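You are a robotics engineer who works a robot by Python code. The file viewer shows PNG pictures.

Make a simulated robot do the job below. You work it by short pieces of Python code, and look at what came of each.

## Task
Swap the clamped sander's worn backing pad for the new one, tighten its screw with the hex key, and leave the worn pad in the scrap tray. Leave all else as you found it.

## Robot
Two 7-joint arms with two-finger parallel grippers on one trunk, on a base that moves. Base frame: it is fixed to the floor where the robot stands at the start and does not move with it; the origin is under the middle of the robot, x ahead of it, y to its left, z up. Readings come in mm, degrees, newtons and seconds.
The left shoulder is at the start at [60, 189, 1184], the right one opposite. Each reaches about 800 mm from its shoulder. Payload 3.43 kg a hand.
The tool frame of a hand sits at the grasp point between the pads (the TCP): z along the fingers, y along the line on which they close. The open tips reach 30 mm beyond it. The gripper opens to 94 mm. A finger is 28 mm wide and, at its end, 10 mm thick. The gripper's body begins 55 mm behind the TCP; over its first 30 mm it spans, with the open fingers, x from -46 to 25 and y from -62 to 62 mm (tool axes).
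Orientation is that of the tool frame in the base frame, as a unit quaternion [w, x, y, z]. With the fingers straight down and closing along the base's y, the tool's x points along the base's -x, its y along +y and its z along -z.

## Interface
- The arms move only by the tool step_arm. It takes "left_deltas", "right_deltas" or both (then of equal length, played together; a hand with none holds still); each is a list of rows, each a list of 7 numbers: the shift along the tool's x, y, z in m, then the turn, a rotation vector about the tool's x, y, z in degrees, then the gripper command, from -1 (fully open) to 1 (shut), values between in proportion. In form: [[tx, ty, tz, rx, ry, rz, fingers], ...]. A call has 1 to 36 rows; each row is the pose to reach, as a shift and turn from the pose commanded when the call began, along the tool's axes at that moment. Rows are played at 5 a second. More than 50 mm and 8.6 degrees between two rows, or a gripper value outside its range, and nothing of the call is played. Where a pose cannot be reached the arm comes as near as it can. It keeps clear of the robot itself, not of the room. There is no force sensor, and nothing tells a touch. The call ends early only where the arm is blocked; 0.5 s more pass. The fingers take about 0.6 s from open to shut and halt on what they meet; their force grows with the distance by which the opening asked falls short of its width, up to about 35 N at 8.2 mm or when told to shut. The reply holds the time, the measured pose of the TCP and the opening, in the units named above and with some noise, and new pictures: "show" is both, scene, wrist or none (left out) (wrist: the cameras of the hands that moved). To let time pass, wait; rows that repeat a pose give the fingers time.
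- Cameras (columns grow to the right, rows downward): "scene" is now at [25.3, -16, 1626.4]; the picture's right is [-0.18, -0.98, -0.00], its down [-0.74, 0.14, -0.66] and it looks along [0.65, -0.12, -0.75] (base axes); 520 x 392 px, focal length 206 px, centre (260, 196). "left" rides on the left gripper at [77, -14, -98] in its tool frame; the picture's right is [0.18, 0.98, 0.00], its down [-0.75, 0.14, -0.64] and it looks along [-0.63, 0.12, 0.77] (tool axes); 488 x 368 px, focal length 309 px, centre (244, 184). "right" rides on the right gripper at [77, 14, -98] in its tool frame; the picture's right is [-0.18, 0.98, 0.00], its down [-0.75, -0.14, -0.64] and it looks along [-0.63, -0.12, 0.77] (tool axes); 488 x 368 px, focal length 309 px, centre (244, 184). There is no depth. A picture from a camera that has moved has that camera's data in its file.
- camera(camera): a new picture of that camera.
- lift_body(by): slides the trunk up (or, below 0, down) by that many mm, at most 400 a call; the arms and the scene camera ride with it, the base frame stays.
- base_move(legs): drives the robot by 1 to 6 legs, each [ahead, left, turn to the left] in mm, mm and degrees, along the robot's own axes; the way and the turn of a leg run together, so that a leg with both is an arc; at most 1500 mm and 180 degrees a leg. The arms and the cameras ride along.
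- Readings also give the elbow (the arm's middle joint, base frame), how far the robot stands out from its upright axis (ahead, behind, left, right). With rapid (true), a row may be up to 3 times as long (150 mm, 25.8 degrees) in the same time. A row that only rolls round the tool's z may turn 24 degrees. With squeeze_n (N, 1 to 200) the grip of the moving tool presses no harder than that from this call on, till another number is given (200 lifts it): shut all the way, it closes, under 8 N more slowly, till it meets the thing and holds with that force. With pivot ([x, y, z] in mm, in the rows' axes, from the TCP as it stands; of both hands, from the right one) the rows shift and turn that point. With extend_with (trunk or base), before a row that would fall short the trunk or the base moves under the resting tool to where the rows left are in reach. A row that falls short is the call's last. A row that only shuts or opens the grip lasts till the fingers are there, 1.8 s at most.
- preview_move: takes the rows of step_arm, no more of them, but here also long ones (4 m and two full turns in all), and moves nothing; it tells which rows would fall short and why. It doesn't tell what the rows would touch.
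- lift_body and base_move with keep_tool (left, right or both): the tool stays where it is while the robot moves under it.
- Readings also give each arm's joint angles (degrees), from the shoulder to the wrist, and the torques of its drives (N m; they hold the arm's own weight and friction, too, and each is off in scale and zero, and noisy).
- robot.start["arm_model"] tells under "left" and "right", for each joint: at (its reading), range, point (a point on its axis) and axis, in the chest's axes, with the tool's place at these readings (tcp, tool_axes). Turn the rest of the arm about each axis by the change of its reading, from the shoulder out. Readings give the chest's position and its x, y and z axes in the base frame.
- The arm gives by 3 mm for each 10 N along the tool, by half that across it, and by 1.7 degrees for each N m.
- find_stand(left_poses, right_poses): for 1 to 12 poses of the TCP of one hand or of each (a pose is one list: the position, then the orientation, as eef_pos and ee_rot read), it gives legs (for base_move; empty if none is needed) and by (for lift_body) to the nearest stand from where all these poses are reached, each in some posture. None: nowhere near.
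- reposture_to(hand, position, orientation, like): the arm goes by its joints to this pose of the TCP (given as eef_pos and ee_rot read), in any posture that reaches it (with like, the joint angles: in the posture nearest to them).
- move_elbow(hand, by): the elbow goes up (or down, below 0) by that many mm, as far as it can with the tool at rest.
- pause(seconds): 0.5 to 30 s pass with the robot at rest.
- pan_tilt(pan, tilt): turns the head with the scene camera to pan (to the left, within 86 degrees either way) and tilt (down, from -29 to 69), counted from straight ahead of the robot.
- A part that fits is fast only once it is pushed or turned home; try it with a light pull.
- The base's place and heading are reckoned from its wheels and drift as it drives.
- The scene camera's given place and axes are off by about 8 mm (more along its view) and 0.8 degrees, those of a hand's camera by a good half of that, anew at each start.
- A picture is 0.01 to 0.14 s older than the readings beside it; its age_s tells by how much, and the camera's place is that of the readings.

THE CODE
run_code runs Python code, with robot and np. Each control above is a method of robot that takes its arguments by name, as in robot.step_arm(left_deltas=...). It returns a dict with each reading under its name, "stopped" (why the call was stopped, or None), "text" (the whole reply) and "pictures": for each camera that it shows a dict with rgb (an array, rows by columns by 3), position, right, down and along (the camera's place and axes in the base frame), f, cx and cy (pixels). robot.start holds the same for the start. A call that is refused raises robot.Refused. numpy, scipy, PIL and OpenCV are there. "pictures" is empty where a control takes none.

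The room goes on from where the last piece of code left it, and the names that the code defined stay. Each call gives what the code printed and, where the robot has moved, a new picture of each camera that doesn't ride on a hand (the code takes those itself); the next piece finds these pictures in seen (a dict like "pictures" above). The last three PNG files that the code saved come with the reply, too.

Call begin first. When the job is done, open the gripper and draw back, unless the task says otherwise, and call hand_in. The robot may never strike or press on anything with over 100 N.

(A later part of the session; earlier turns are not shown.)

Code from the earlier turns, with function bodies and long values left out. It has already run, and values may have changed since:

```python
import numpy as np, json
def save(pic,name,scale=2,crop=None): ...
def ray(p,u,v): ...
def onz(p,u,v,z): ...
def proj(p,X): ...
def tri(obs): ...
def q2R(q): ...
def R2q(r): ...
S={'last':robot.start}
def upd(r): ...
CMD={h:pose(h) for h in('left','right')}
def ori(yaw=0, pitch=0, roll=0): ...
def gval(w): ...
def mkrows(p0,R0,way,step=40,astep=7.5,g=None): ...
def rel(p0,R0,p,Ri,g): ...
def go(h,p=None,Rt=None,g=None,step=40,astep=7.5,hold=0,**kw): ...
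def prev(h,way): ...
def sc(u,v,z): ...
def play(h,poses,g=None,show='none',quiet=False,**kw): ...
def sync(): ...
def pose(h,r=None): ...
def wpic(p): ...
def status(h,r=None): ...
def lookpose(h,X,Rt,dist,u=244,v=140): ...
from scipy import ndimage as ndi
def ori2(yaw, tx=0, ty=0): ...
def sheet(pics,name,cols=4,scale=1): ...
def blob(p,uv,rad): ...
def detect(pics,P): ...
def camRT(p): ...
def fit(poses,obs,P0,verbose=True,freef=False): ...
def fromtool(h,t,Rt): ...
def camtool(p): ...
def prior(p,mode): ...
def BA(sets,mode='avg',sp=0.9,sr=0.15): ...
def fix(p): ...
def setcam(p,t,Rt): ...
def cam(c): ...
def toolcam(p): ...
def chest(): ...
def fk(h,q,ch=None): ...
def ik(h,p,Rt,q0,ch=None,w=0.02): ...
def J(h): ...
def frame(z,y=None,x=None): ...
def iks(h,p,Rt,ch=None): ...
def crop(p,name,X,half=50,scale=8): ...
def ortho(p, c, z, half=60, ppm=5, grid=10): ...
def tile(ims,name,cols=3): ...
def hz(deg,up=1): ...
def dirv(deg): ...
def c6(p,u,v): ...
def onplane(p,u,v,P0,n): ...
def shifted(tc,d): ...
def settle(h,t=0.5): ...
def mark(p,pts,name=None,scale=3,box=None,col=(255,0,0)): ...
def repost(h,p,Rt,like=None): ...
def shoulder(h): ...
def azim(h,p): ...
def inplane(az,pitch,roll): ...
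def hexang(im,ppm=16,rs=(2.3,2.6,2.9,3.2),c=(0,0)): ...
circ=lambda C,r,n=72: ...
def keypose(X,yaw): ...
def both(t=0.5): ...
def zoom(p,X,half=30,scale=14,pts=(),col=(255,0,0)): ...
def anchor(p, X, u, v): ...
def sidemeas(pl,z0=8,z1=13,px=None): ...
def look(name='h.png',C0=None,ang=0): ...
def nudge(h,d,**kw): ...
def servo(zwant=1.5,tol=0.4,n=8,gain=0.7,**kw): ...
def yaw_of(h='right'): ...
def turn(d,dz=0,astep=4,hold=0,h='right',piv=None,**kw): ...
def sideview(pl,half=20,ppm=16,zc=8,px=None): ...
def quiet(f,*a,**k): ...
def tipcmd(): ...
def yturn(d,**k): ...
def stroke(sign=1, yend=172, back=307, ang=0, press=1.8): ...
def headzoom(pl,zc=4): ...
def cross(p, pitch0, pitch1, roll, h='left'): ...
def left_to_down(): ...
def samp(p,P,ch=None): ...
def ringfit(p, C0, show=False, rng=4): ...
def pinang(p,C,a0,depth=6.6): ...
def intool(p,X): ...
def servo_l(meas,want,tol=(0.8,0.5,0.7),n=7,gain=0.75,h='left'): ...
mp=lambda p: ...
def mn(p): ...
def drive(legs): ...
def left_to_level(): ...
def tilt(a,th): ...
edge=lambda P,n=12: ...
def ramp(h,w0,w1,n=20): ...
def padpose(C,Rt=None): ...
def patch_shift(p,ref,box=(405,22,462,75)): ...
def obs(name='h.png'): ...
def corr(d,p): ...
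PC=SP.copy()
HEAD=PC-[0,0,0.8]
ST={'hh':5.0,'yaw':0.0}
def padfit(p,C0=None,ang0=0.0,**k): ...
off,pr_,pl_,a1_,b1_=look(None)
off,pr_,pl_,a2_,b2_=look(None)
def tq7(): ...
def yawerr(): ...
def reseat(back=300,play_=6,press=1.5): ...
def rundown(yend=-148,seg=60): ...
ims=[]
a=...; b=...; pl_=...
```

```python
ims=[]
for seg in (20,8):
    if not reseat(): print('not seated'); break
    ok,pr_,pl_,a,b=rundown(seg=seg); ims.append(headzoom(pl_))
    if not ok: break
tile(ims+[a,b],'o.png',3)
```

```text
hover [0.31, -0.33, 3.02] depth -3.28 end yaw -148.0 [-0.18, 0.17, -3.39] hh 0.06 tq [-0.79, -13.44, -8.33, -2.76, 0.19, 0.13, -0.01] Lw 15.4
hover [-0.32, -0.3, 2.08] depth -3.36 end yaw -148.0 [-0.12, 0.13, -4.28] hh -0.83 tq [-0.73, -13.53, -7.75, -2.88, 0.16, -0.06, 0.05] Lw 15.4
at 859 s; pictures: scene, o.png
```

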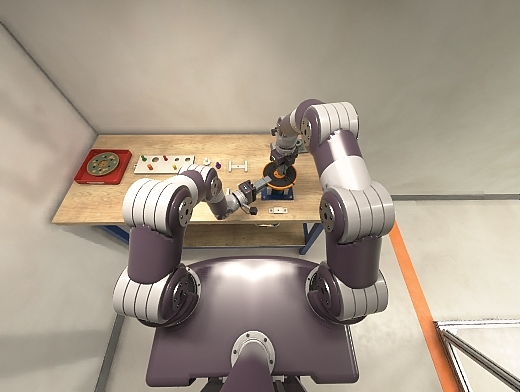

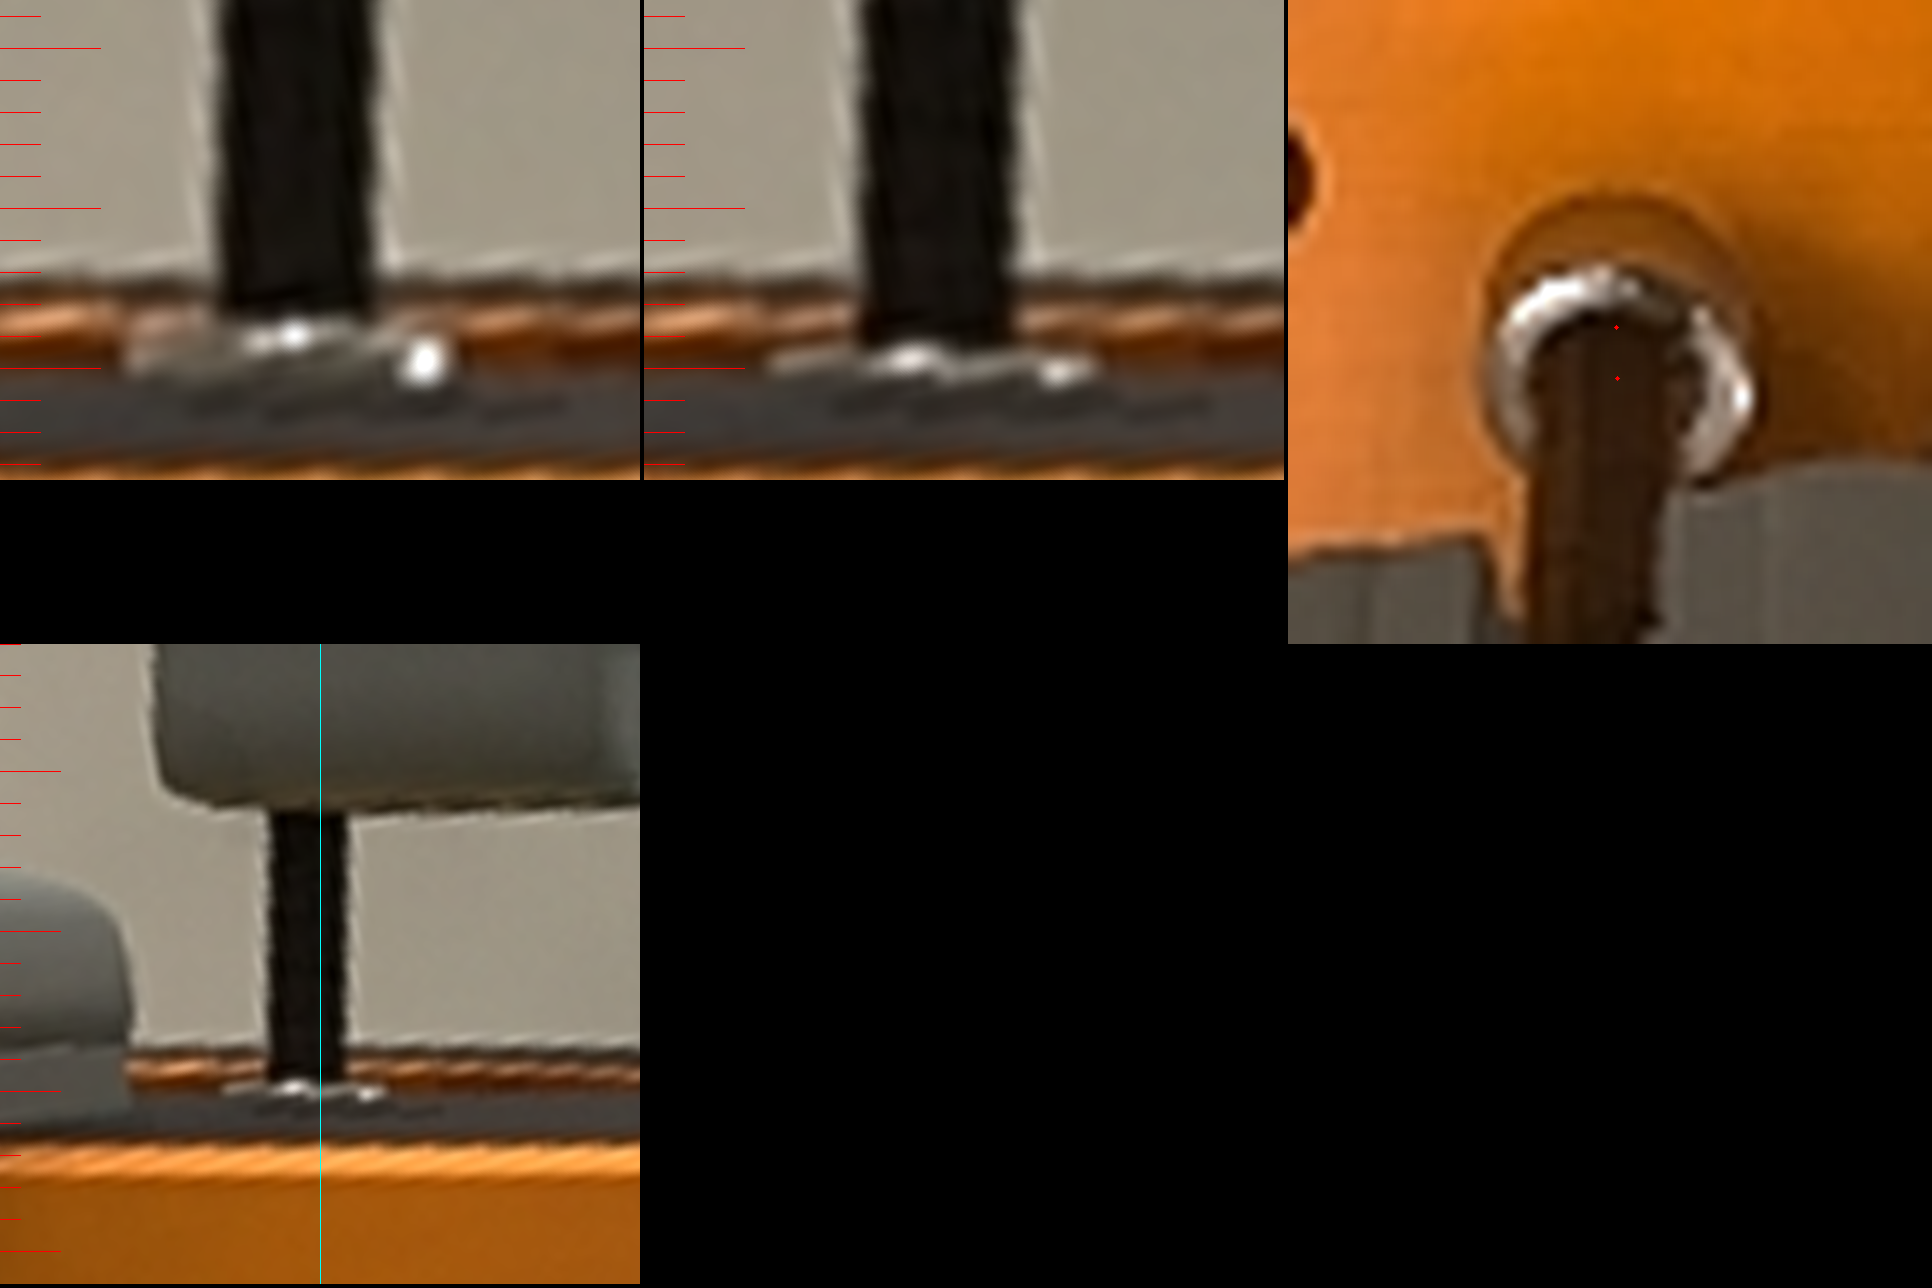

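```python
def creep(n,step=4,lim=0.35):
    for i in range(n):
        yturn(-step,dz=-step/360,astep=2,hold=1,quiet=True); t=S['last']['right_joint torques']
        print(round(ST['yaw']),'tq7',t[6],'w',S['last']['right_grip_width'],'yawerr',round(yawerr(),1),'tq',t[:6],'L',S['last']['left_joint torques'][0],S['last']['left_joint torques'][4])
        if abs(t[6])>lim or S['last']['right_grip_width']>4.8 or S['fail']: break
if reseat(back=240,press=2.2):
    print(); creep(30)
off,pr_,pl_,a,b=look(None); tile([a,b,headzoom(pl_)],'o.png',3)
```

```text
hover [-0.11, -0.04, 0.77] depth -3.31 
94 tq7 0.04 w 4.3 yawerr 0.7 tq [0.79, -13.21, -8.98, -4.04, -0.49, -0.49] L -0.22 0.17
90 tq7 0.03 w 4.3 yawerr 0.3 tq [-0.14, -13.35, -9.16, -4.11, -0.01, -0.61] L 0.01 -0.04
86 tq7 0.03 w 4.3 yawerr 0.5 tq [-0.09, -13.72, -9.11, -4.13, -0.08, -0.72] L -0.22 0.1
82 tq7 0.0 w 4.3 yawerr 0.3 tq [-0.28, -13.56, -8.36, -3.22, -0.03, -0.18] L -0.43 0.15
78 tq7 -0.01 w 4.3 yawerr 0.3 tq [-0.06, -14.46, -9.02, -4.04, -0.09, -0.85] L -0.52 0.07
74 tq7 0.02 w 4.3 yawerr 0.6 tq [-0.64, -12.3, -8.26, -3.43, 0.12, -0.3] L -0.16 0.05
70 tq7 -0.05 w 4.3 yawerr 0.4 tq [-0.03, -14.34, -8.77, -3.56, 0.11, -0.67] L 0.0 0.17
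66 tq7 0.01 w 4.3 yawerr 0.6 tq [0.95, -13.42, -8.71, -3.57, -0.28, -0.09] L 0.23 0.08
62 tq7 0.05 w 4.3 yawerr 0.4 tq [0.61, -13.67, -8.23, -3.06, -0.29, -0.03] L -0.1 0.19
58 tq7 0.05 w 4.3 yawerr 0.7 tq [0.24, -13.27, -8.63, -3.39, -0.3, -0.06] L -0.03 0.18
54 tq7 0.08 w 4.3 yawerr 0.5 tq [-0.48, -13.7, -8.32, -3.22, 0.07, -0.09] L -0.45 0.09
50 tq7 0.06 w 4.3 yawerr 0.4 tq [-0.39, -12.24, -7.74, -3.12, 0.11, -0.1] L -0.36 0.02
46 tq7 0.05 w 4.3 yawerr 0.6 tq [0.0, -11.26, -7.14, -2.74, 0.17, -0.35] L -0.25 0.06
42 tq7 0.07 w 4.3 yawerr 0.4 tq [-0.42, -12.53, -8.22, -3.85, 0.03, -0.72] L -0.68 -0.03
38 tq7 0.06 w 4.3 yawerr 0.3 tq [-0.15, -13.04, -7.8, -2.98, 0.02, -0.39] L -0.44 -0.08
34 tq7 0.04 w 4.3 yawerr 0.2 tq [-0.32, -14.12, -8.64, -3.86, -0.19, -0.8] L -0.07 -0.14
30 tq7 0.11 w 4.3 yawerr 0.7 tq [0.7, -12.77, -8.49, -3.99, -0.26, -0.83] L -0.37 0.07
26 tq7 0.05 w 4.3 yawerr 0.6 tq [0.92, -12.55, -7.16, -2.83, -0.19, -0.38] L 0.35 -0.12
22 tq7 0.09 w 4.3 yawerr 0.7 tq [0.73, -12.98, -8.17, -3.45, -0.28, -0.78] L -0.32 -0.02
18 tq7 0.14 w 4.3 yawerr 0.7 tq [-0.21, -12.99, -8.43, -3.95, 0.15, -0.97] L -0.67 0.0
14 tq7 0.14 w 4.3 yawerr 0.6 tq [0.4, -13.16, -7.5, -2.71, -0.08, -0.42] L 0.02 -0.03
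10 tq7 0.05 w 4.3 yawerr 0.8 tq [1.01, -12.26, -7.79, -3.24, -0.12, -0.19] L -0.33 0.21
6 tq7 0.16 w 4.3 yawerr 0.6 tq [0.3, -13.64, -8.5, -3.2, -0.17, -0.14] L -0.14 0.16
2 tq7 0.19 w 4.3 yawerr 1.0 tq [0.42, -12.57, -8.5, -4.06, -0.07, -0.73] L -0.44 -0.1
-2 tq7 0.22 w 4.3 yawerr 0.9 tq [0.67, -12.99, -8.48, -4.08, -0.1, -0.81] L -0.13 -0.1
-6 tq7 0.22 w 4.3 yawerr 1.1 tq [0.68, -12.96, -8.65, -4.02, -0.1, -0.89] L -0.5 0.05
-10 tq7 0.22 w 4.3 yawerr 0.6 tq [1.23, -14.05, -8.74, -3.87, -0.08, -0.85] L -0.36 0.09
-14 tq7 0.23 w 4.3 yawerr 0.7 tq [-0.13, -13.77, -9.18, -4.47, 0.08, -0.8] L -0.61 0.07
-18 tq7 0.25 w 4.3 yawerr 0.9 tq [0.74, -14.28, -9.01, -3.85, -0.1, -0.96] L -0.41 0.04
-22 tq7 0.21 w 4.3 yawerr 0.8 tq [-0.34, -14.78, -9.62, -4.27, 0.1, -0.82] L 0.01 -0.13
right cam: tip-head [0.02, -0.05, -4.17] pad ang 0.0 | along s 0.03  left cam: s -0.77 ztip 0.84 | world tip [ 0.1  0.6 -3.7] w 4.3 tq [0.15, -14.61, -9.73, -4.55, 0.11, -0.73, 0.23]
at 894 s; pictures: scene, o.png
```

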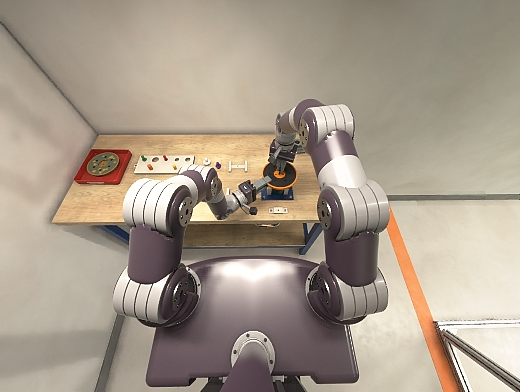

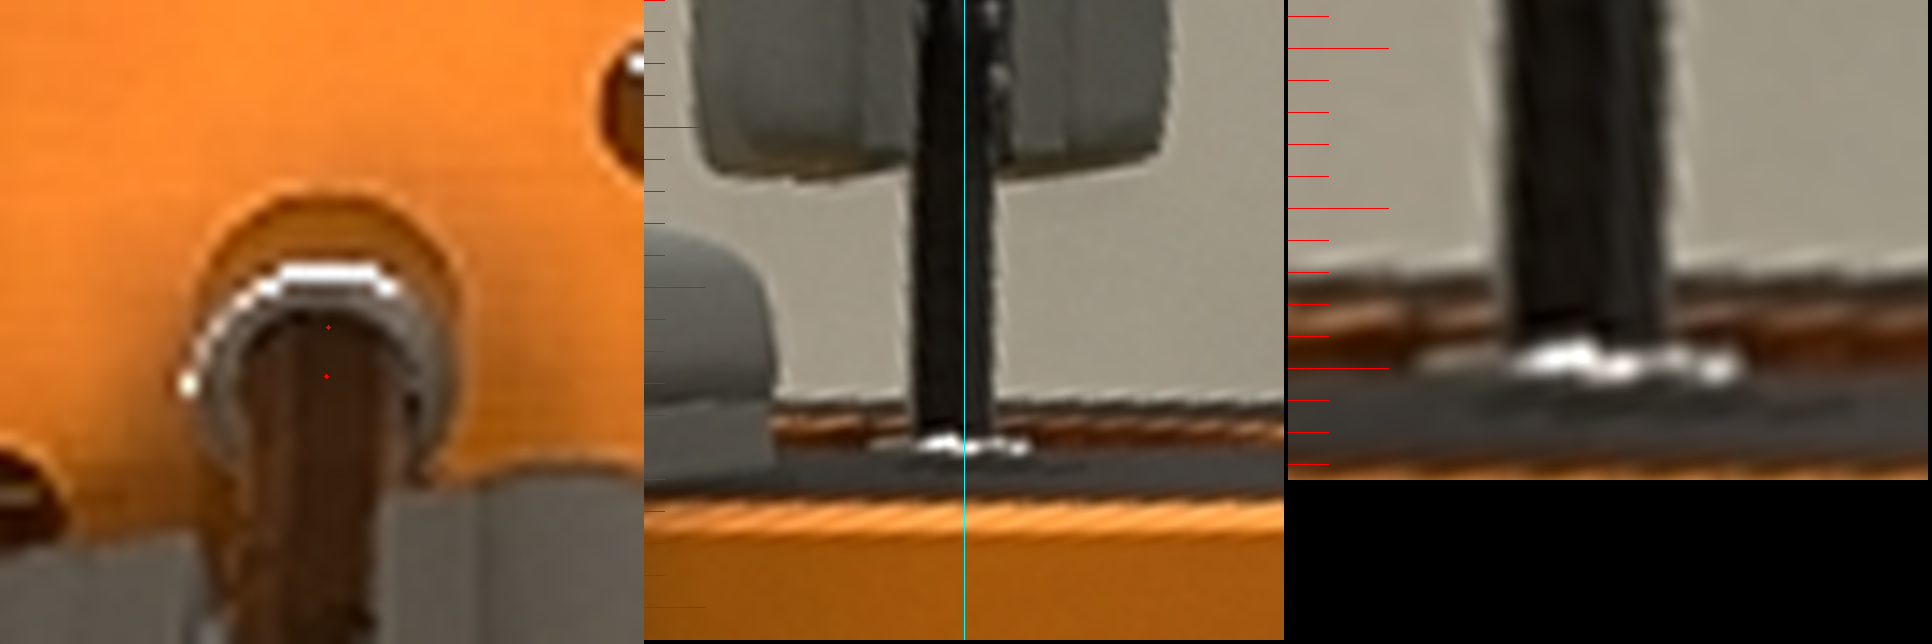

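```python
def padang(p):
    C=ringfit(p,PC,rng=5); out=[]
    for a0 in(90,-90):
        X=C+15.2*dirv(a0)-[0,0,6.6]; uv=proj(p,X)
        im=ortho(p,X[:2],X[2],5,8,0).astype(float); f=im[...,0]-im[...,2]
        ring=np.hypot(*(np.indices(f.shape)-39.5))
        if np.percentile(f[(ring>32)&(ring<39)],10)<50: continue
        m=f<0.55*np.median(f[(ring>32)&(ring<39)]); m=ndi.binary_fill_holes(m); cy,cx=ndi.center_of_mass(m)
        P=X[:2]+[-(cy-39.5)/8,-(cx-39.5)/8]-C[:2]; out.append(round((np.degrees(np.arctan2(P[1],P[0]))-a0+180)%360-180,1))
    return out
print('pad angle',padang(pr_))
creep(12,lim=0.55)
off,pr_,pl_,a,b=look(None); print('pad angle',padang(pr_)); tile([a,b,headzoom(pl_)],'o.png',3)
```

```text
pad angle [np.float64(-0.6)]
-26 tq7 0.29 w 4.3 yawerr 0.9 tq [-0.54, -13.86, -8.49, -3.41, 0.35, -0.48] L -0.82 0.03
-30 tq7 0.25 w 4.3 yawerr 0.8 tq [0.75, -13.88, -8.42, -3.65, -0.15, -0.32] L -0.17 0.21
-34 tq7 0.29 w 4.3 yawerr 1.0 tq [0.91, -14.09, -8.64, -3.43, -0.14, -0.43] L -0.27 0.2
-38 tq7 0.35 w 4.3 yawerr 0.9 tq [1.15, -13.56, -9.45, -4.58, -0.1, -0.81] L -0.12 0.01
-42 tq7 0.33 w 4.3 yawerr 0.9 tq [1.1, -13.96, -9.49, -4.11, -0.12, -0.76] L -0.27 -0.07
-46 tq7 0.31 w 4.5 yawerr 0.9 tq [1.31, -14.28, -9.21, -4.45, -0.09, -0.89] L -0.31 0.06
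-50 tq7 0.3 w 4.5 yawerr 1.0 tq [1.82, -13.62, -8.34, -4.01, -0.05, -1.04] L -0.27 0.02
-54 tq7 0.31 w 4.5 yawerr 1.1 tq [1.14, -13.97, -8.77, -3.8, -0.13, -0.58] L 0.05 0.01
-58 tq7 0.38 w 4.5 yawerr 0.9 tq [1.42, -13.72, -9.62, -4.75, -0.22, -0.82] L -0.32 0.09
-62 tq7 0.4 w 4.5 yawerr 1.2 tq [1.4, -13.69, -9.71, -4.94, -0.14, -1.01] L -0.24 -0.03
-66 tq7 0.38 w 4.5 yawerr 1.0 tq [1.27, -12.46, -8.36, -3.6, -0.14, -0.58] L -0.26 0.22
-70 tq7 0.41 w 4.5 yawerr 1.0 tq [0.62, -14.04, -8.98, -4.18, 0.22, -1.01] L -0.57 -0.1
right cam: tip-head [-0.02, 0.13, -4.29] pad ang 0.0 | along s -0.1  left cam: s -0.97 ztip 0.84 | world tip [ 0.3  2.4 -4.5] w 4.5 tq [0.74, -14.09, -9.23, -4.5, 0.33, -0.94, 0.35]
pad angle [np.float64(-0.2)]
at 904 s; pictures: scene, o.png
```

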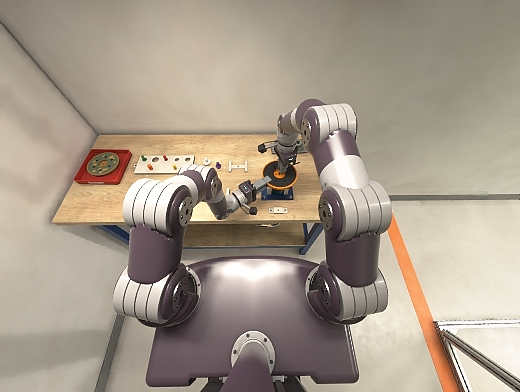

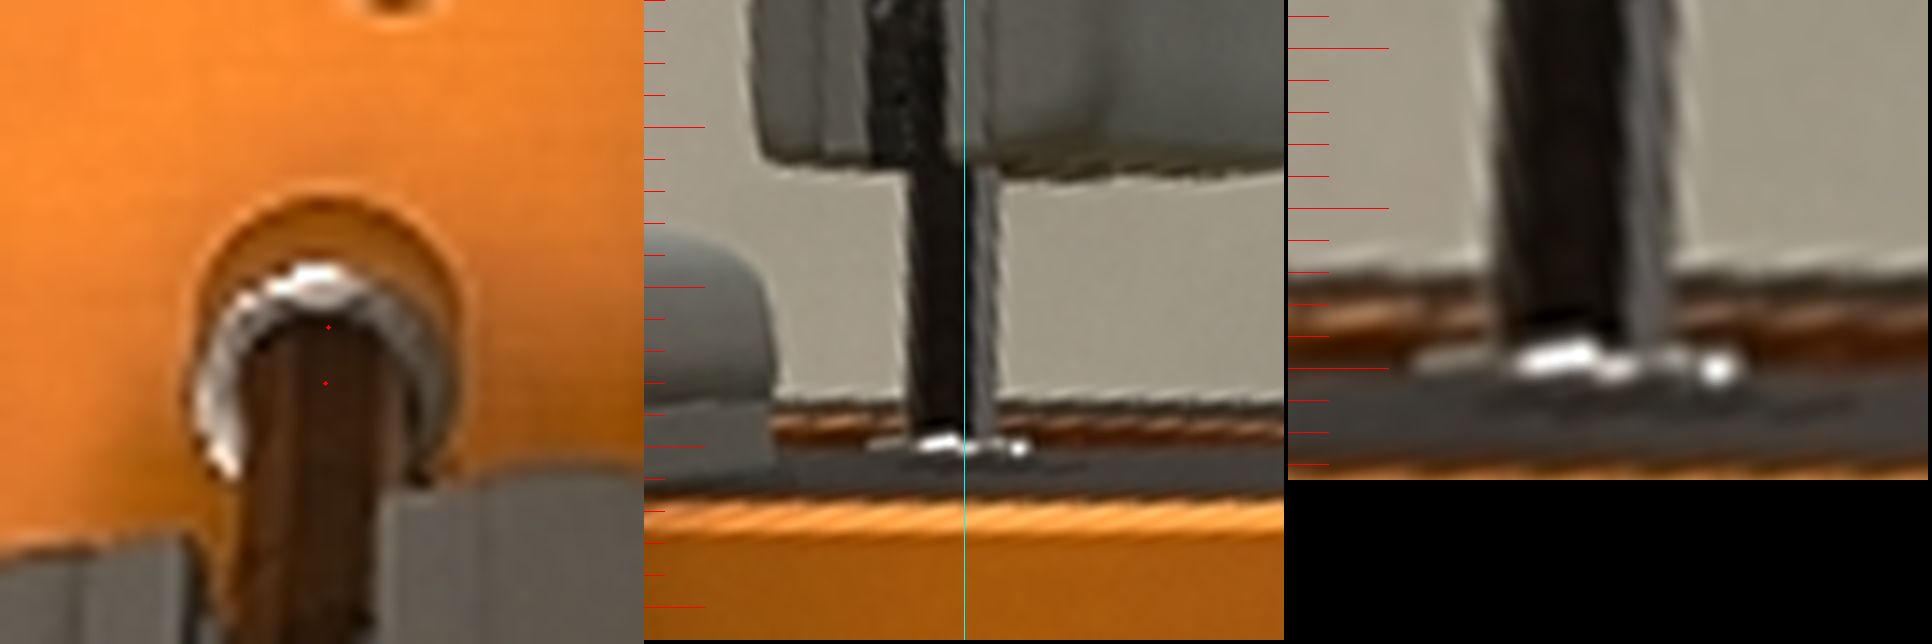

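```python
def creep(n,step=4,lim=0.35,wlim=5.3,ymin=-150):
    for i in range(n):
        if ST['yaw']-step<ymin: break
        yturn(-step,astep=2,hold=1,quiet=True); t=S['last']['right_joint torques']
        print(round(ST['yaw']),'tq7',t[6],'w',S['last']['right_grip_width'],'yawerr',round(yawerr(),1),'tq',t[:6],'Lw',S['last']['left_grip_width'])
        if abs(t[6])>lim or S['last']['right_grip_width']>wlim or S['fail']: break
creep(14,step=6,lim=0.85)
off,pr_,pl_,a,b=look(None); print('pad angle',padang(pr_)); tile([a,b,mark(pr_,[],None,1.3)],'o.png',3)
```

```text
-76 tq7 0.45 w 4.5 yawerr 1.4 tq [1.39, -13.83, -8.54, -3.64, -0.09, -0.43] Lw 15.4
-82 tq7 0.47 w 4.5 yawerr 1.1 tq [1.37, -13.68, -9.46, -4.39, -0.16, -0.92] Lw 15.4
-88 tq7 0.49 w 4.5 yawerr 1.2 tq [1.5, -13.46, -8.74, -3.54, -0.15, -0.34] Lw 15.4
-94 tq7 0.5 w 4.5 yawerr 1.3 tq [2.8, -13.33, -9.03, -3.84, -0.39, -0.23] Lw 15.4
-100 tq7 0.53 w 4.6 yawerr 1.2 tq [1.71, -13.8, -8.85, -3.81, -0.25, -0.44] Lw 15.4
-106 tq7 0.55 w 4.6 yawerr 1.4 tq [1.34, -12.07, -8.03, -3.23, -0.08, -0.46] Lw 15.4
-112 tq7 0.59 w 4.6 yawerr 1.6 tq [1.54, -12.63, -7.99, -3.24, 0.07, -0.54] Lw 15.4
-118 tq7 0.51 w 4.6 yawerr 1.5 tq [0.43, -12.3, -7.79, -3.26, 0.54, -0.84] Lw 15.4
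-124 tq7 0.61 w 4.6 yawerr 1.3 tq [-0.3, -13.45, -7.89, -3.09, 0.34, -0.46] Lw 15.4
-130 tq7 0.68 w 4.6 yawerr 1.8 tq [0.41, -13.08, -8.45, -3.51, 0.41, -0.44] Lw 15.4
-136 tq7 0.68 w 4.5 yawerr 1.8 tq [0.32, -12.85, -9.02, -4.33, 0.36, -0.9] Lw 15.4
-142 tq7 0.69 w 4.5 yawerr 1.9 tq [-0.07, -14.6, -9.2, -4.32, 0.33, -0.93] Lw 15.4
-148 tq7 0.76 w 4.5 yawerr 1.6 tq [0.42, -13.63, -8.2, -3.04, 0.56, -0.52] Lw 15.4
right cam: tip-head [0.26, 0.01, -4.47] pad ang 0.0 | along s -0.15  left cam: s -0.66 ztip 0.78 | world tip [ 1.5  0.2 -3.5] w 4.5 tq [0.32, -13.53, -8.55, -3.64, 0.4, -0.5, 0.67]
pad angle [np.float64(-0.1)]
at 917 s; pictures: scene, o.png
```

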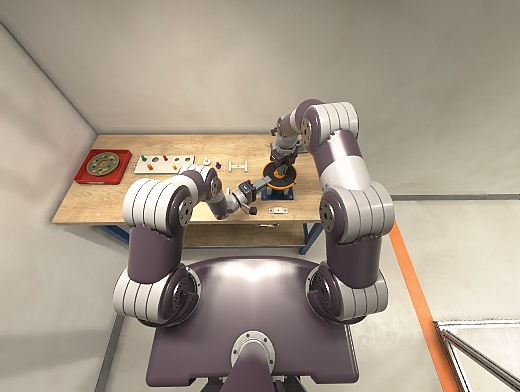

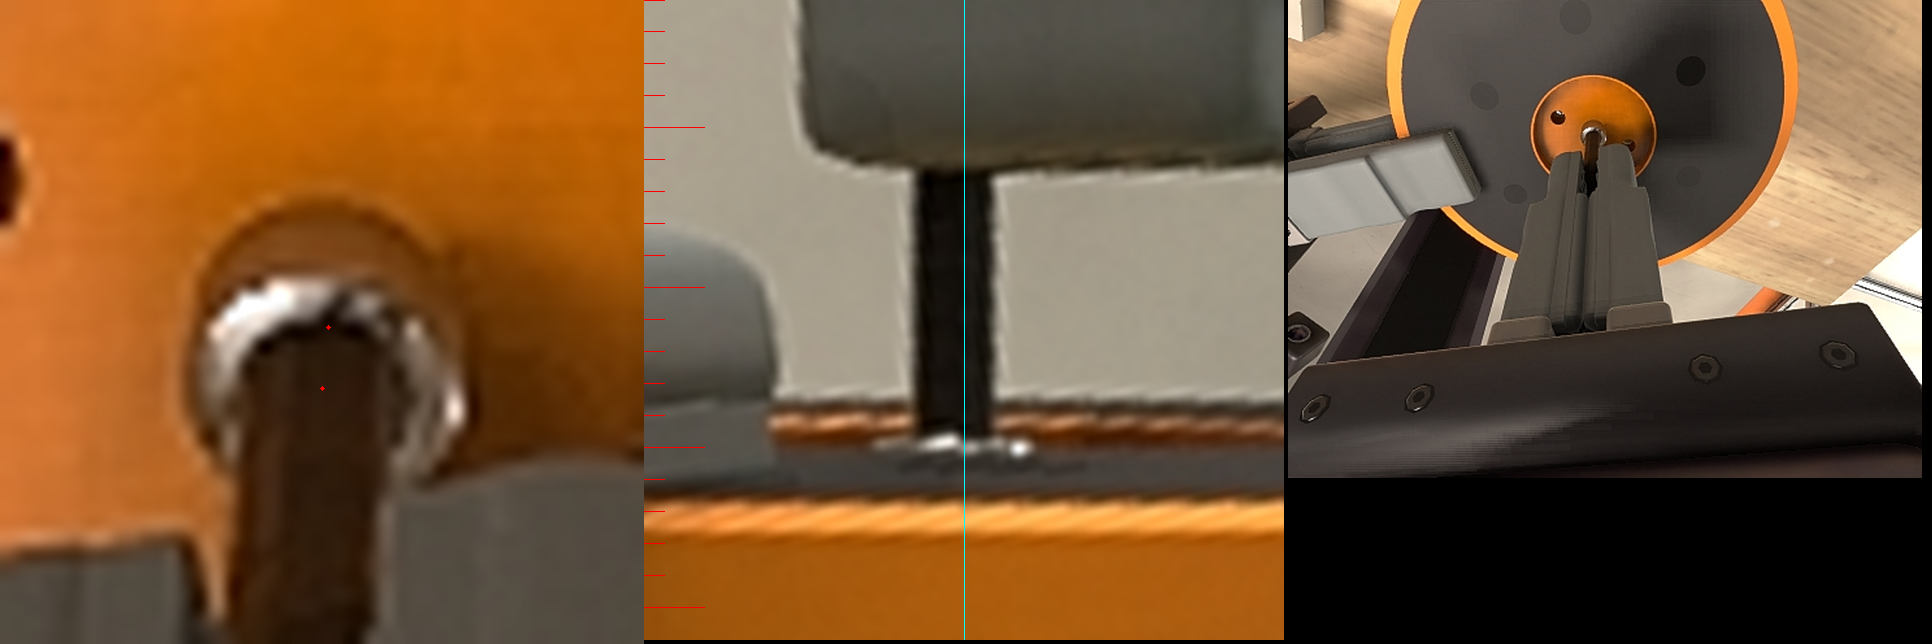

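```python
ST['hh']=-0.9
for i in range(3):
    yturn(3,astep=1.5,hold=1,quiet=True); print('unload',ST['yaw'],tq7(),S['last']['right_grip_width'])
if reseat(back=240,play_=1,press=2.6):
    print(); creep(30,step=5,lim=1.25,wlim=5.3)
off,pr_,pl_,a,b=look(None); print('pad angle',padang(pr_)); tile([a,b,mark(pr_,[],None,1.3)],'o.png',3)
```

```text
unload -145.0 0.23 4.4
unload -142.0 0.0 3.8
unload -139.0 0.01 3.8
hover [0.63, -0.28, 1.17] depth -3.55 
97 tq7 0.03 w 3.8 yawerr 0.5 tq [0.72, -12.33, -8.02, -3.57, -0.24, -0.73] Lw 15.4
92 tq7 0.69 w 4.9 yawerr 1.9 tq [0.96, -12.66, -7.8, -3.11, 0.13, -0.33] Lw 15.4
87 tq7 0.73 w 5.0 yawerr 1.9 tq [-0.32, -12.58, -7.69, -3.05, 0.49, -0.35] Lw 15.4
82 tq7 0.72 w 5.0 yawerr 1.9 tq [0.37, -12.24, -8.73, -4.07, 0.68, -0.76] Lw 15.4
77 tq7 0.75 w 4.7 yawerr 2.0 tq [-0.15, -12.68, -7.92, -3.49, 0.57, -0.45] Lw 15.4
72 tq7 0.84 w 5.1 yawerr 1.9 tq [-0.08, -13.6, -9.12, -4.39, 0.64, -0.76] Lw 15.4
67 tq7 0.87 w 5.2 yawerr 2.2 tq [0.35, -13.66, -9.26, -4.58, 0.69, -0.84] Lw 15.4
62 tq7 0.87 w 5.6 yawerr 1.9 tq [0.57, -12.76, -8.79, -4.27, 0.81, -0.95] Lw 15.4
right cam: tip-head [-0.67, -0.1, -4.46] pad ang 0.0 | along s 0.45  left cam: s -0.77 ztip 0.53 | world tip [-0.1 -0.  -3.2] w 5.6 tq [0.24, -12.82, -8.96, -4.55, 0.63, -1.03, 0.8]
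pad angle [np.float64(-2.0)]
at 947 s; pictures: scene, o.png
```

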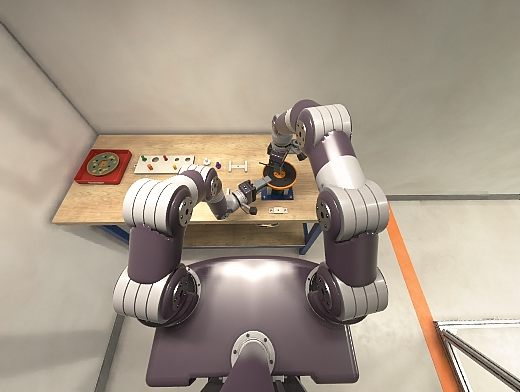

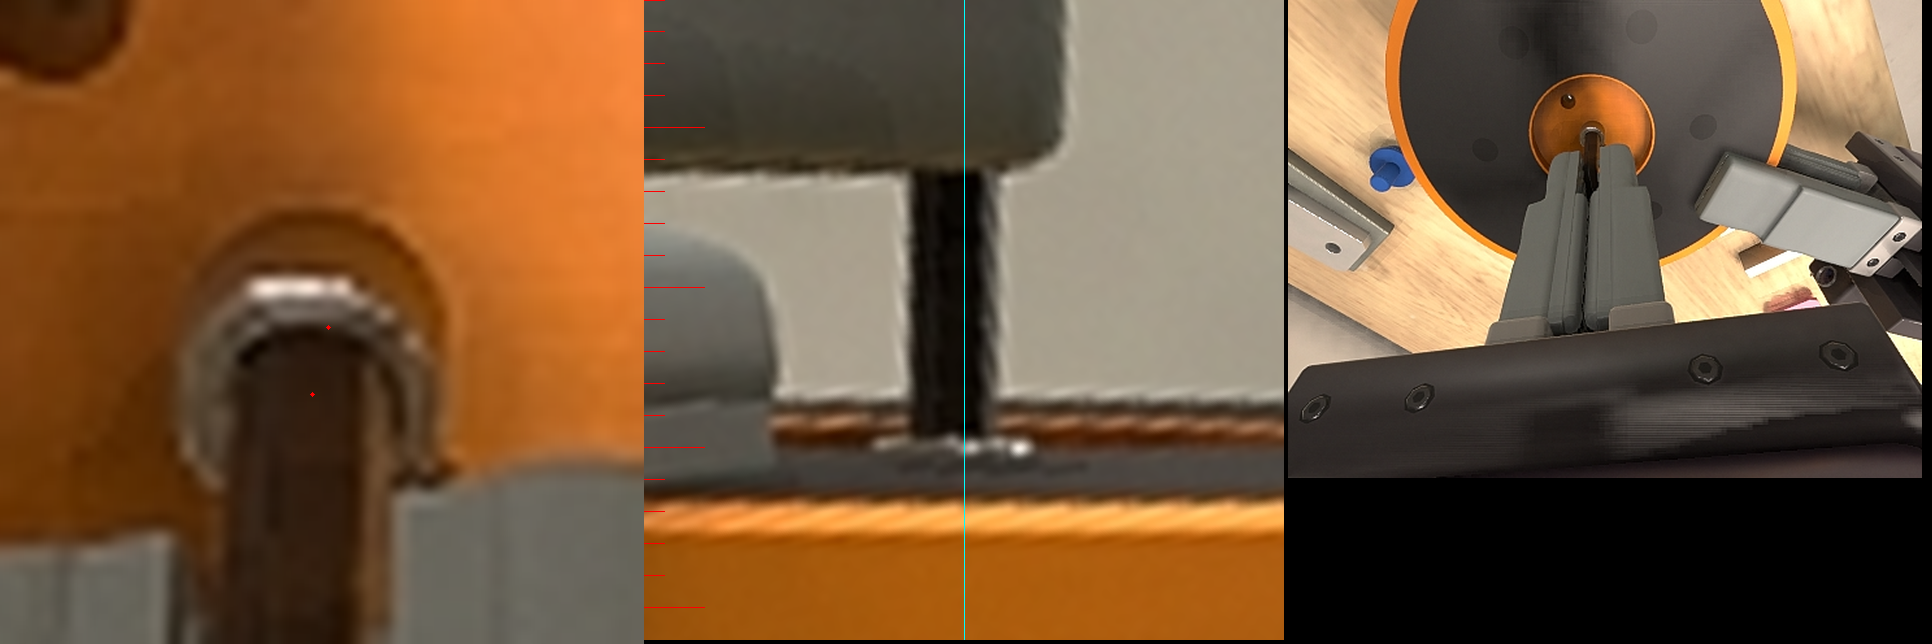

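```python
for i in range(3):
    yturn(3,astep=1.5,hold=1,quiet=True); print('unload',ST['yaw'],tq7(),S['last']['right_grip_width'])
    if abs(tq7())<0.08: break
AX=tipcmd().copy(); print(AX-HEAD)
nudge('right',[0,0,1.5],hold=1,quiet=True)
off,pr0,pl0,a,b=look(None)
go('right',g=1.0,hold=5,squeeze_n=2)
off,pr1,pl1,a,b=look(None)
xr=CMD['right'][1].apply([1,0,0])
nudge('right',-xr*12,step=1.5)
pr2,pl2_=both()
tile([mark(p,[],None,5,(125,20,255,130)) for p in(pl0,pl1,pl2_)]+[mark(p,[],None,5,(175,20,305,130)) for p in(pr0,pr1,pr2)],'h.png',3)
```

```text
unload 65.0 0.45 4.5
unload 68.0 -0.02 4.2
[-2.1 -0.2 -6.1]
right cam: tip-head [-0.11, -0.42, -4.57] pad ang 0.0 | along s 0.41  left cam: s -0.72 ztip 0.47 | world tip [ 0.4  0.1 -4.1] w 4.2 tq [1.03, -14.63, -9.28, -3.85, -0.28, -0.24, 0.01]
right t 951.0 pos [ 640.8 -276.   988. ] err [2.  0.4 1.2] rerr [0.3 0.4 0.7] w 4.8 J [-10.8, 41.9, 23.5, 68.5, 0.4, 46.4, -58.5] stop None
right cam: tip-head [-0.11, -0.63, -4.5] pad ang 0.0 | along s 0.59  left cam: s -0.62 ztip 0.47 | world tip [-0.6 -0.7 -3.6] w 4.8 tq [0.85, -15.61, -10.09, -4.21, -0.32, -0.01, 0.08]
right t 953.4 pos [ 644.7 -266.3  986.4] err [ 1.5 -1.  -0.4] rerr [-0.1  0.2  0.5] w 5.1 J [-12.2, 43.2, 22.8, 67.0, -0.2, 47.2, -56.7] stop None
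at 954 s; pictures: scene, h.png
```

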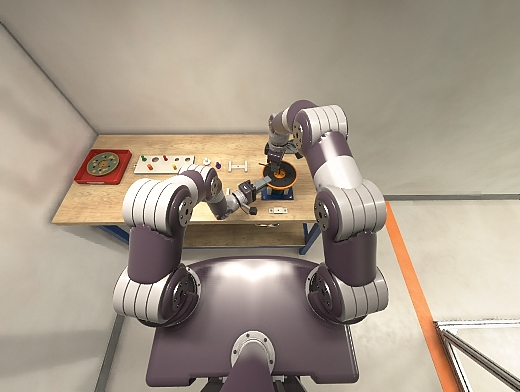

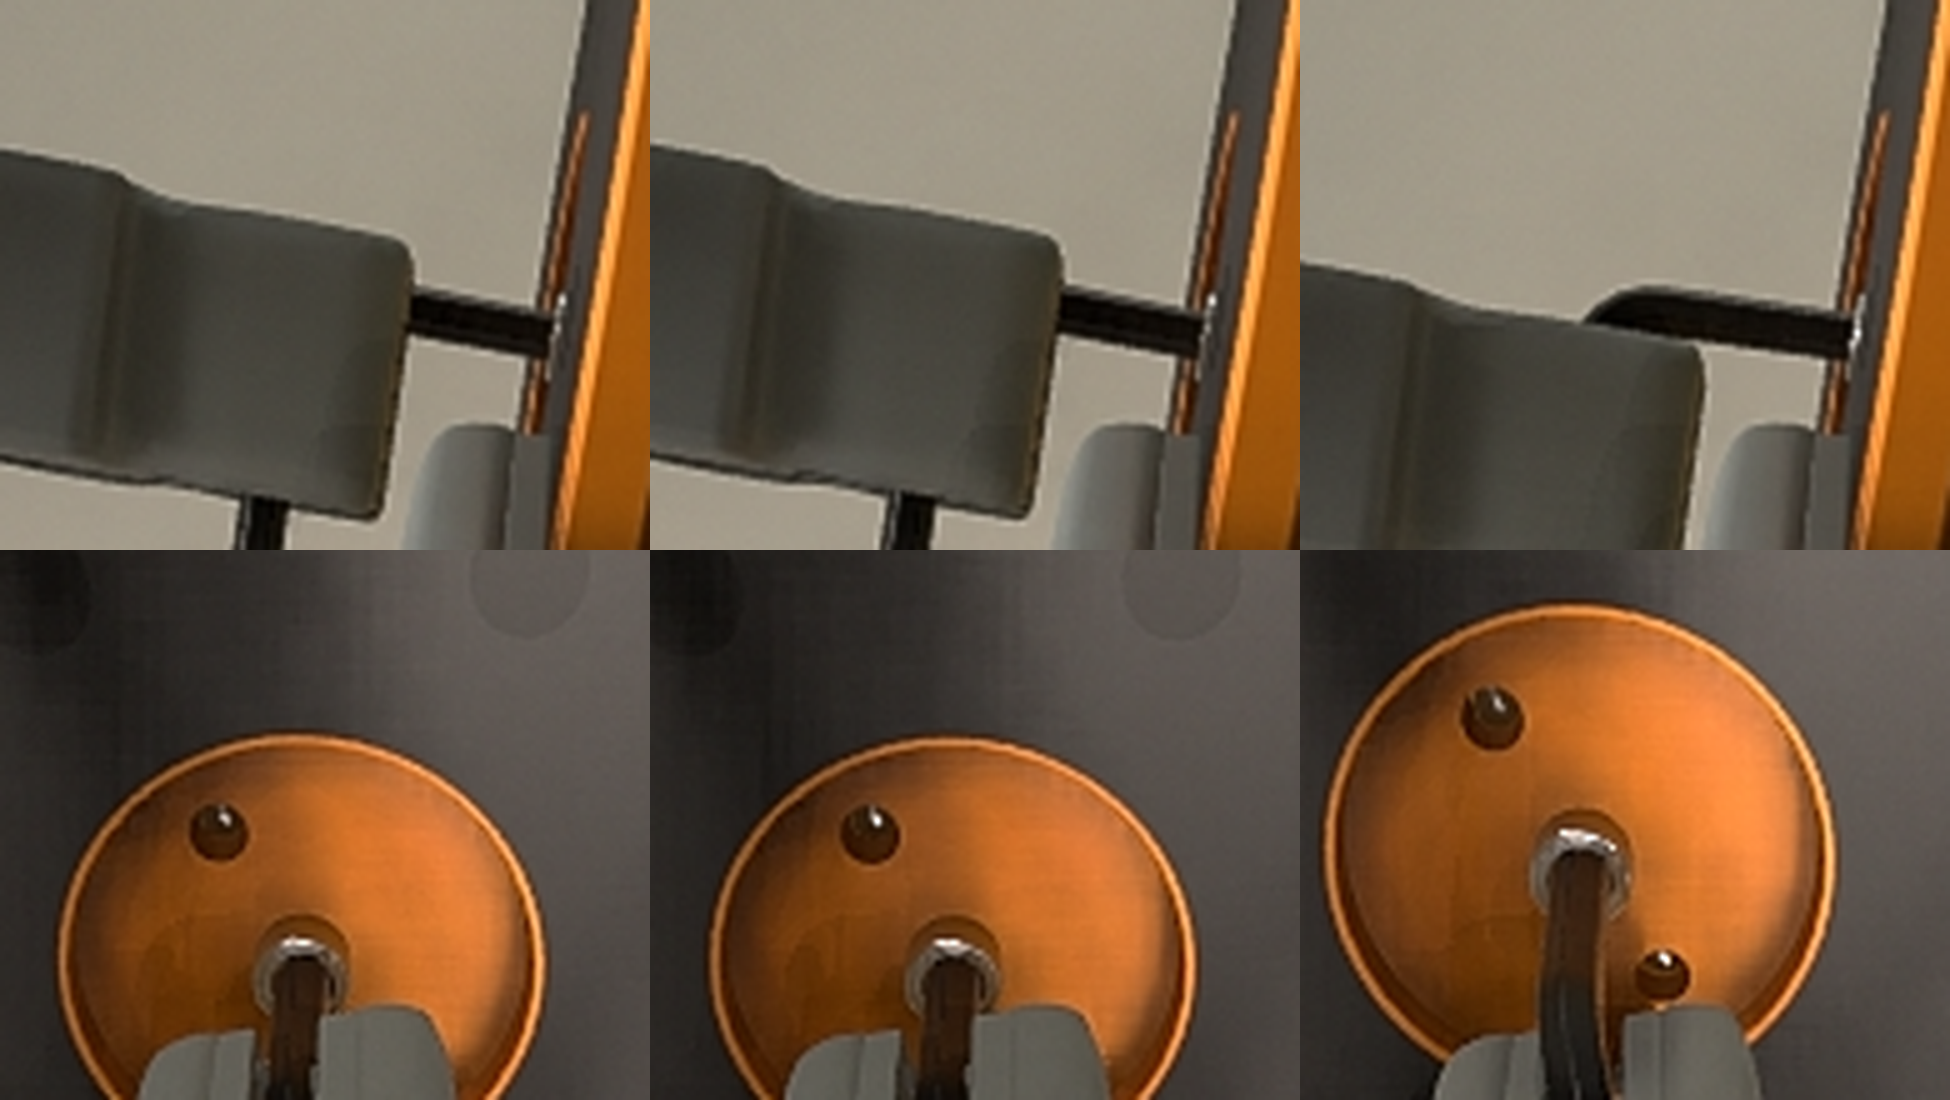

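```python
nudge('right',-xr*27,step=1.5)
nudge('right',xr*1.2,hold=1,quiet=True)
go('right',g=1.0,hold=6,squeeze_n=200)
pr3,pl3=both()
C=ringfit(pr3,PC,True,rng=5); AXT=intool(pr3,C); print('axis in tool',AXT, 'cmd axis in tool',CMD['right'][1].inv().apply(AX-CMD['right'][0]))
tile([mark(pl3,[],None,5,(125,20,255,150)),mark(pr3,[],None,5,(175,0,305,130))],'h.png',2)
```

```text
right t 957.8 pos [ 654.6 -239.   986. ] err [ 1.2  1.2 -0.8] rerr [-0.2  0.3  0.7] w 5.2 J [-14.9, 47.1, 20.4, 62.6, -0.2, 50.1, -54.1] stop None
right t 960.1 pos [ 654.8 -240.5  986.9] err [1.9 0.8 0.1] rerr [-0.1  0.4  0.7] w 3.8 J [-14.7, 47.0, 20.5, 62.7, 0.0, 50.0, -54.4] stop None
ring [636.92, -285.56, 943.13] 65 res [0.03, -0.04] 0.06
axis in tool [48.7 -0.1 43.4] cmd axis in tool [47.3 -0.  52. ]
at 961 s; pictures: scene, h.png
```

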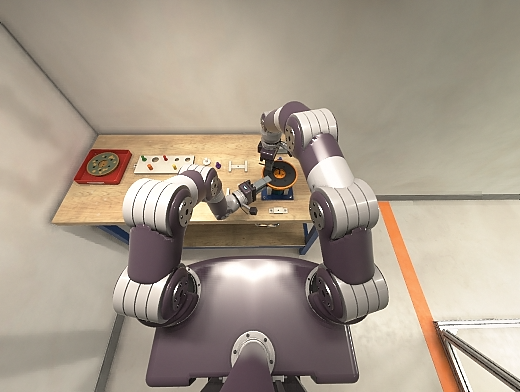

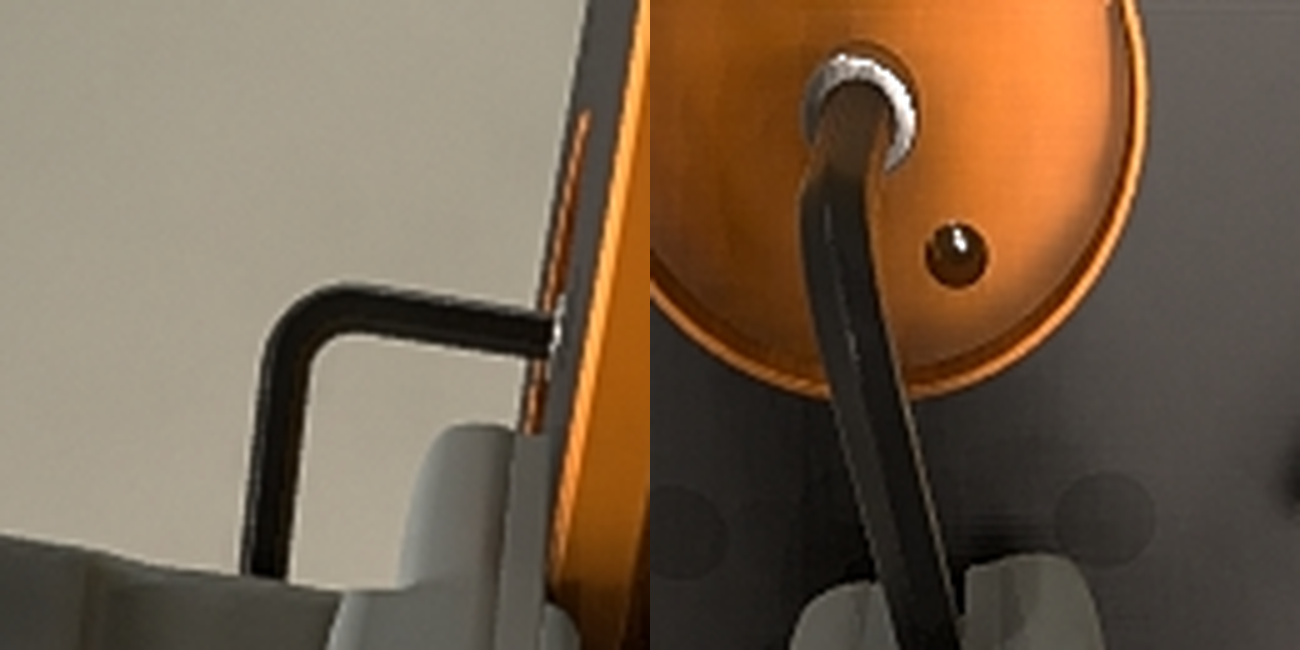

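```python
PIV=np.array([48.3,0,50.5]); TIP=np.array([48.7,-0.1,48.6])
X=tipcmd(); print(X-HEAD)
prev('right',[(X-ori(y).apply(PIV),ori(y)) for y in range(60,-151,-15)])
def screwtq():
    q=J('right'); t,Rt,pts,axs=fk('right',q); tau=np.array(S['last']['right_joint torques']); P=t+Rt.apply([PIV[0],0,15])
    idx=[0,4,5,6]; A=np.array([[*np.cross(axs[i],P-pts[i])[:2]/1000,axs[i][2]] for i in idx]); w=np.array([1/0.3,1/0.12,1/0.2,1/0.04])
    s=np.linalg.lstsq(A*w[:,None],tau[idx]*w,rcond=None)[0]
    return round(-s[2],2),Rt.inv().apply([s[0],s[1],0])[:2].round(0).tolist()
def creep2(n,step=5,lim=1.6,wlim=5.8,ymin=-150):
    for i in range(n):
        if ST['yaw']-step<ymin: break
        yturn(-step,astep=1.5,hold=1,quiet=True); T,F=screwtq()
        print(round(ST['yaw']),'T',T,'F',F,'tq7',tq7(),'w',S['last']['right_grip_width'],'yawerr',round(yawerr(),1),'J6',J('right')[5],'Lw',S['last']['left_grip_width'])
        if T>lim or S['last']['right_grip_width']>wlim or S['fail']: break
nudge('right',[0,0,-1.2],quiet=True)
print(screwtq()); creep2(6)
pr3,pl3=both(); print(intool(pr3,ringfit(pr3,PC,rng=5)))
tile([mark(pl3,[],None,5,(125,20,255,150)),mark(pr3,[],None,5,(175,0,305,130))],'h.png',2)
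```

```text
[-2.4 -1.1 -4.6]
right hand would fall short: row 13, 14, 15 (row 13: joint 7 at its end (1 is at the shoulder); short by 2.0 mm and 63.0 degrees; another posture of the arm reaches the last pose; with extend_with the robot looks for a place from which the rows are in reach)
(np.float64(0.12), [-1.0, 0.0])
63 T 0.6 F [-1.0, -3.0] tq7 0.48 w 4.2 yawerr 1.4 J6 50.7 Lw 15.4
58 T 0.51 F [0.0, -2.0] tq7 0.42 w 4.2 yawerr 0.9 J6 51.1 Lw 15.4
53 T 0.64 F [-4.0, -4.0] tq7 0.48 w 4.2 yawerr 1.3 J6 51.9 Lw 15.4
48 T 1.38 F [-4.0, -8.0] tq7 1.0 w 4.6 yawerr 2.2 J6 52.4 Lw 15.4
43 T 1.84 F [-4.0, -16.0] tq7 1.05 w 6.7 yawerr 2.4 J6 53.1 Lw 15.4
[47.5 -6.2 44.4]
at 967 s; pictures: scene, h.png
```

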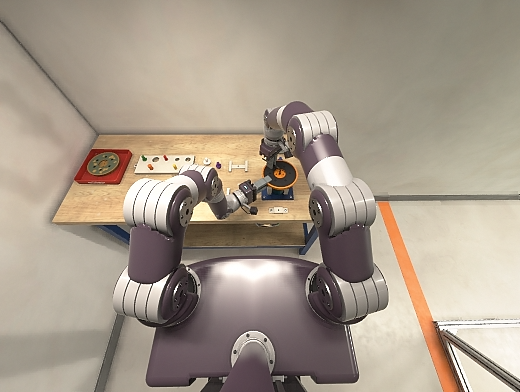

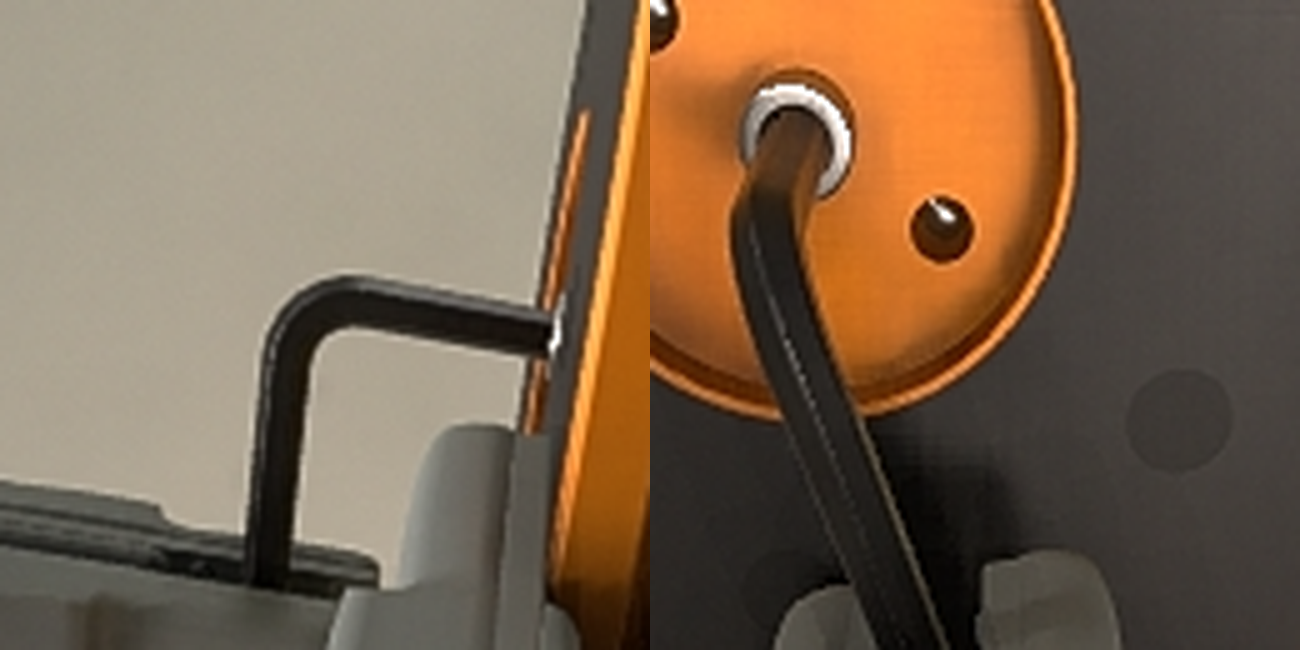

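```python
def keyaz(p):
    C=ringfit(p,PC,rng=5); t,Rt=p['T']; fw=Rt.apply([-1,0,0]); fw[2]=0; fw/=np.linalg.norm(fw); lf=np.array([-fw[1],fw[0],0]); pts=[]
    for r in np.arange(9,15.1,1.0):
        s=np.arange(-10,10,0.1); P=C+[0,0,30]+fw*r+s[:,None]*lf; v=samp(p,P); m=v<35
        lab,n=ndi.label(m); k=lab[np.argmin(np.abs(s)+100*(~m))]; 
        if 30<(lab==k).sum()<80: pts.append((r,s[lab==k].mean()))
    pts=np.array(pts); k=np.polyfit(pts[:,0],pts[:,1],1)
    return round(np.degrees(np.arctan2(fw[1],fw[0])+np.arctan(k[0])),1),round(k[1],1),len(pts)
def keyang(p):
    # centre line of the long arm from its dark pixels in a top view at its height
    C=ringfit(p,PC,rng=5); im=ortho(p,C[:2],C[2]+30,40,8,0); return im
a0=keyang(pr3); print(screwtq(),S['last']['right_joint torques'])
creep2(1,step=3,lim=2.5,wlim=9)
pr4,pl4=both(); print(screwtq(),intool(pr4,ringfit(pr4,PC,rng=5)),padang(pr4))
tile([a0,keyang(pr4),mark(pl4,[],None,5,(125,20,255,148))],'h.png',3)
```

```text
(np.float64(1.83), [-4.0, -17.0]) [7.33, -15.92, -11.52, -6.8, -1.55, -2.7, 1.02]
40 T 2.14 F [-6.0, -22.0] tq7 1.1 w 8.4 yawerr 2.4 J6 53.5 Lw 15.4
(np.float64(2.08), [-5.0, -21.0]) [46.9 -8.6 44.5] [np.float64(-0.3)]
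at 968 s; pictures: scene, h.png
```

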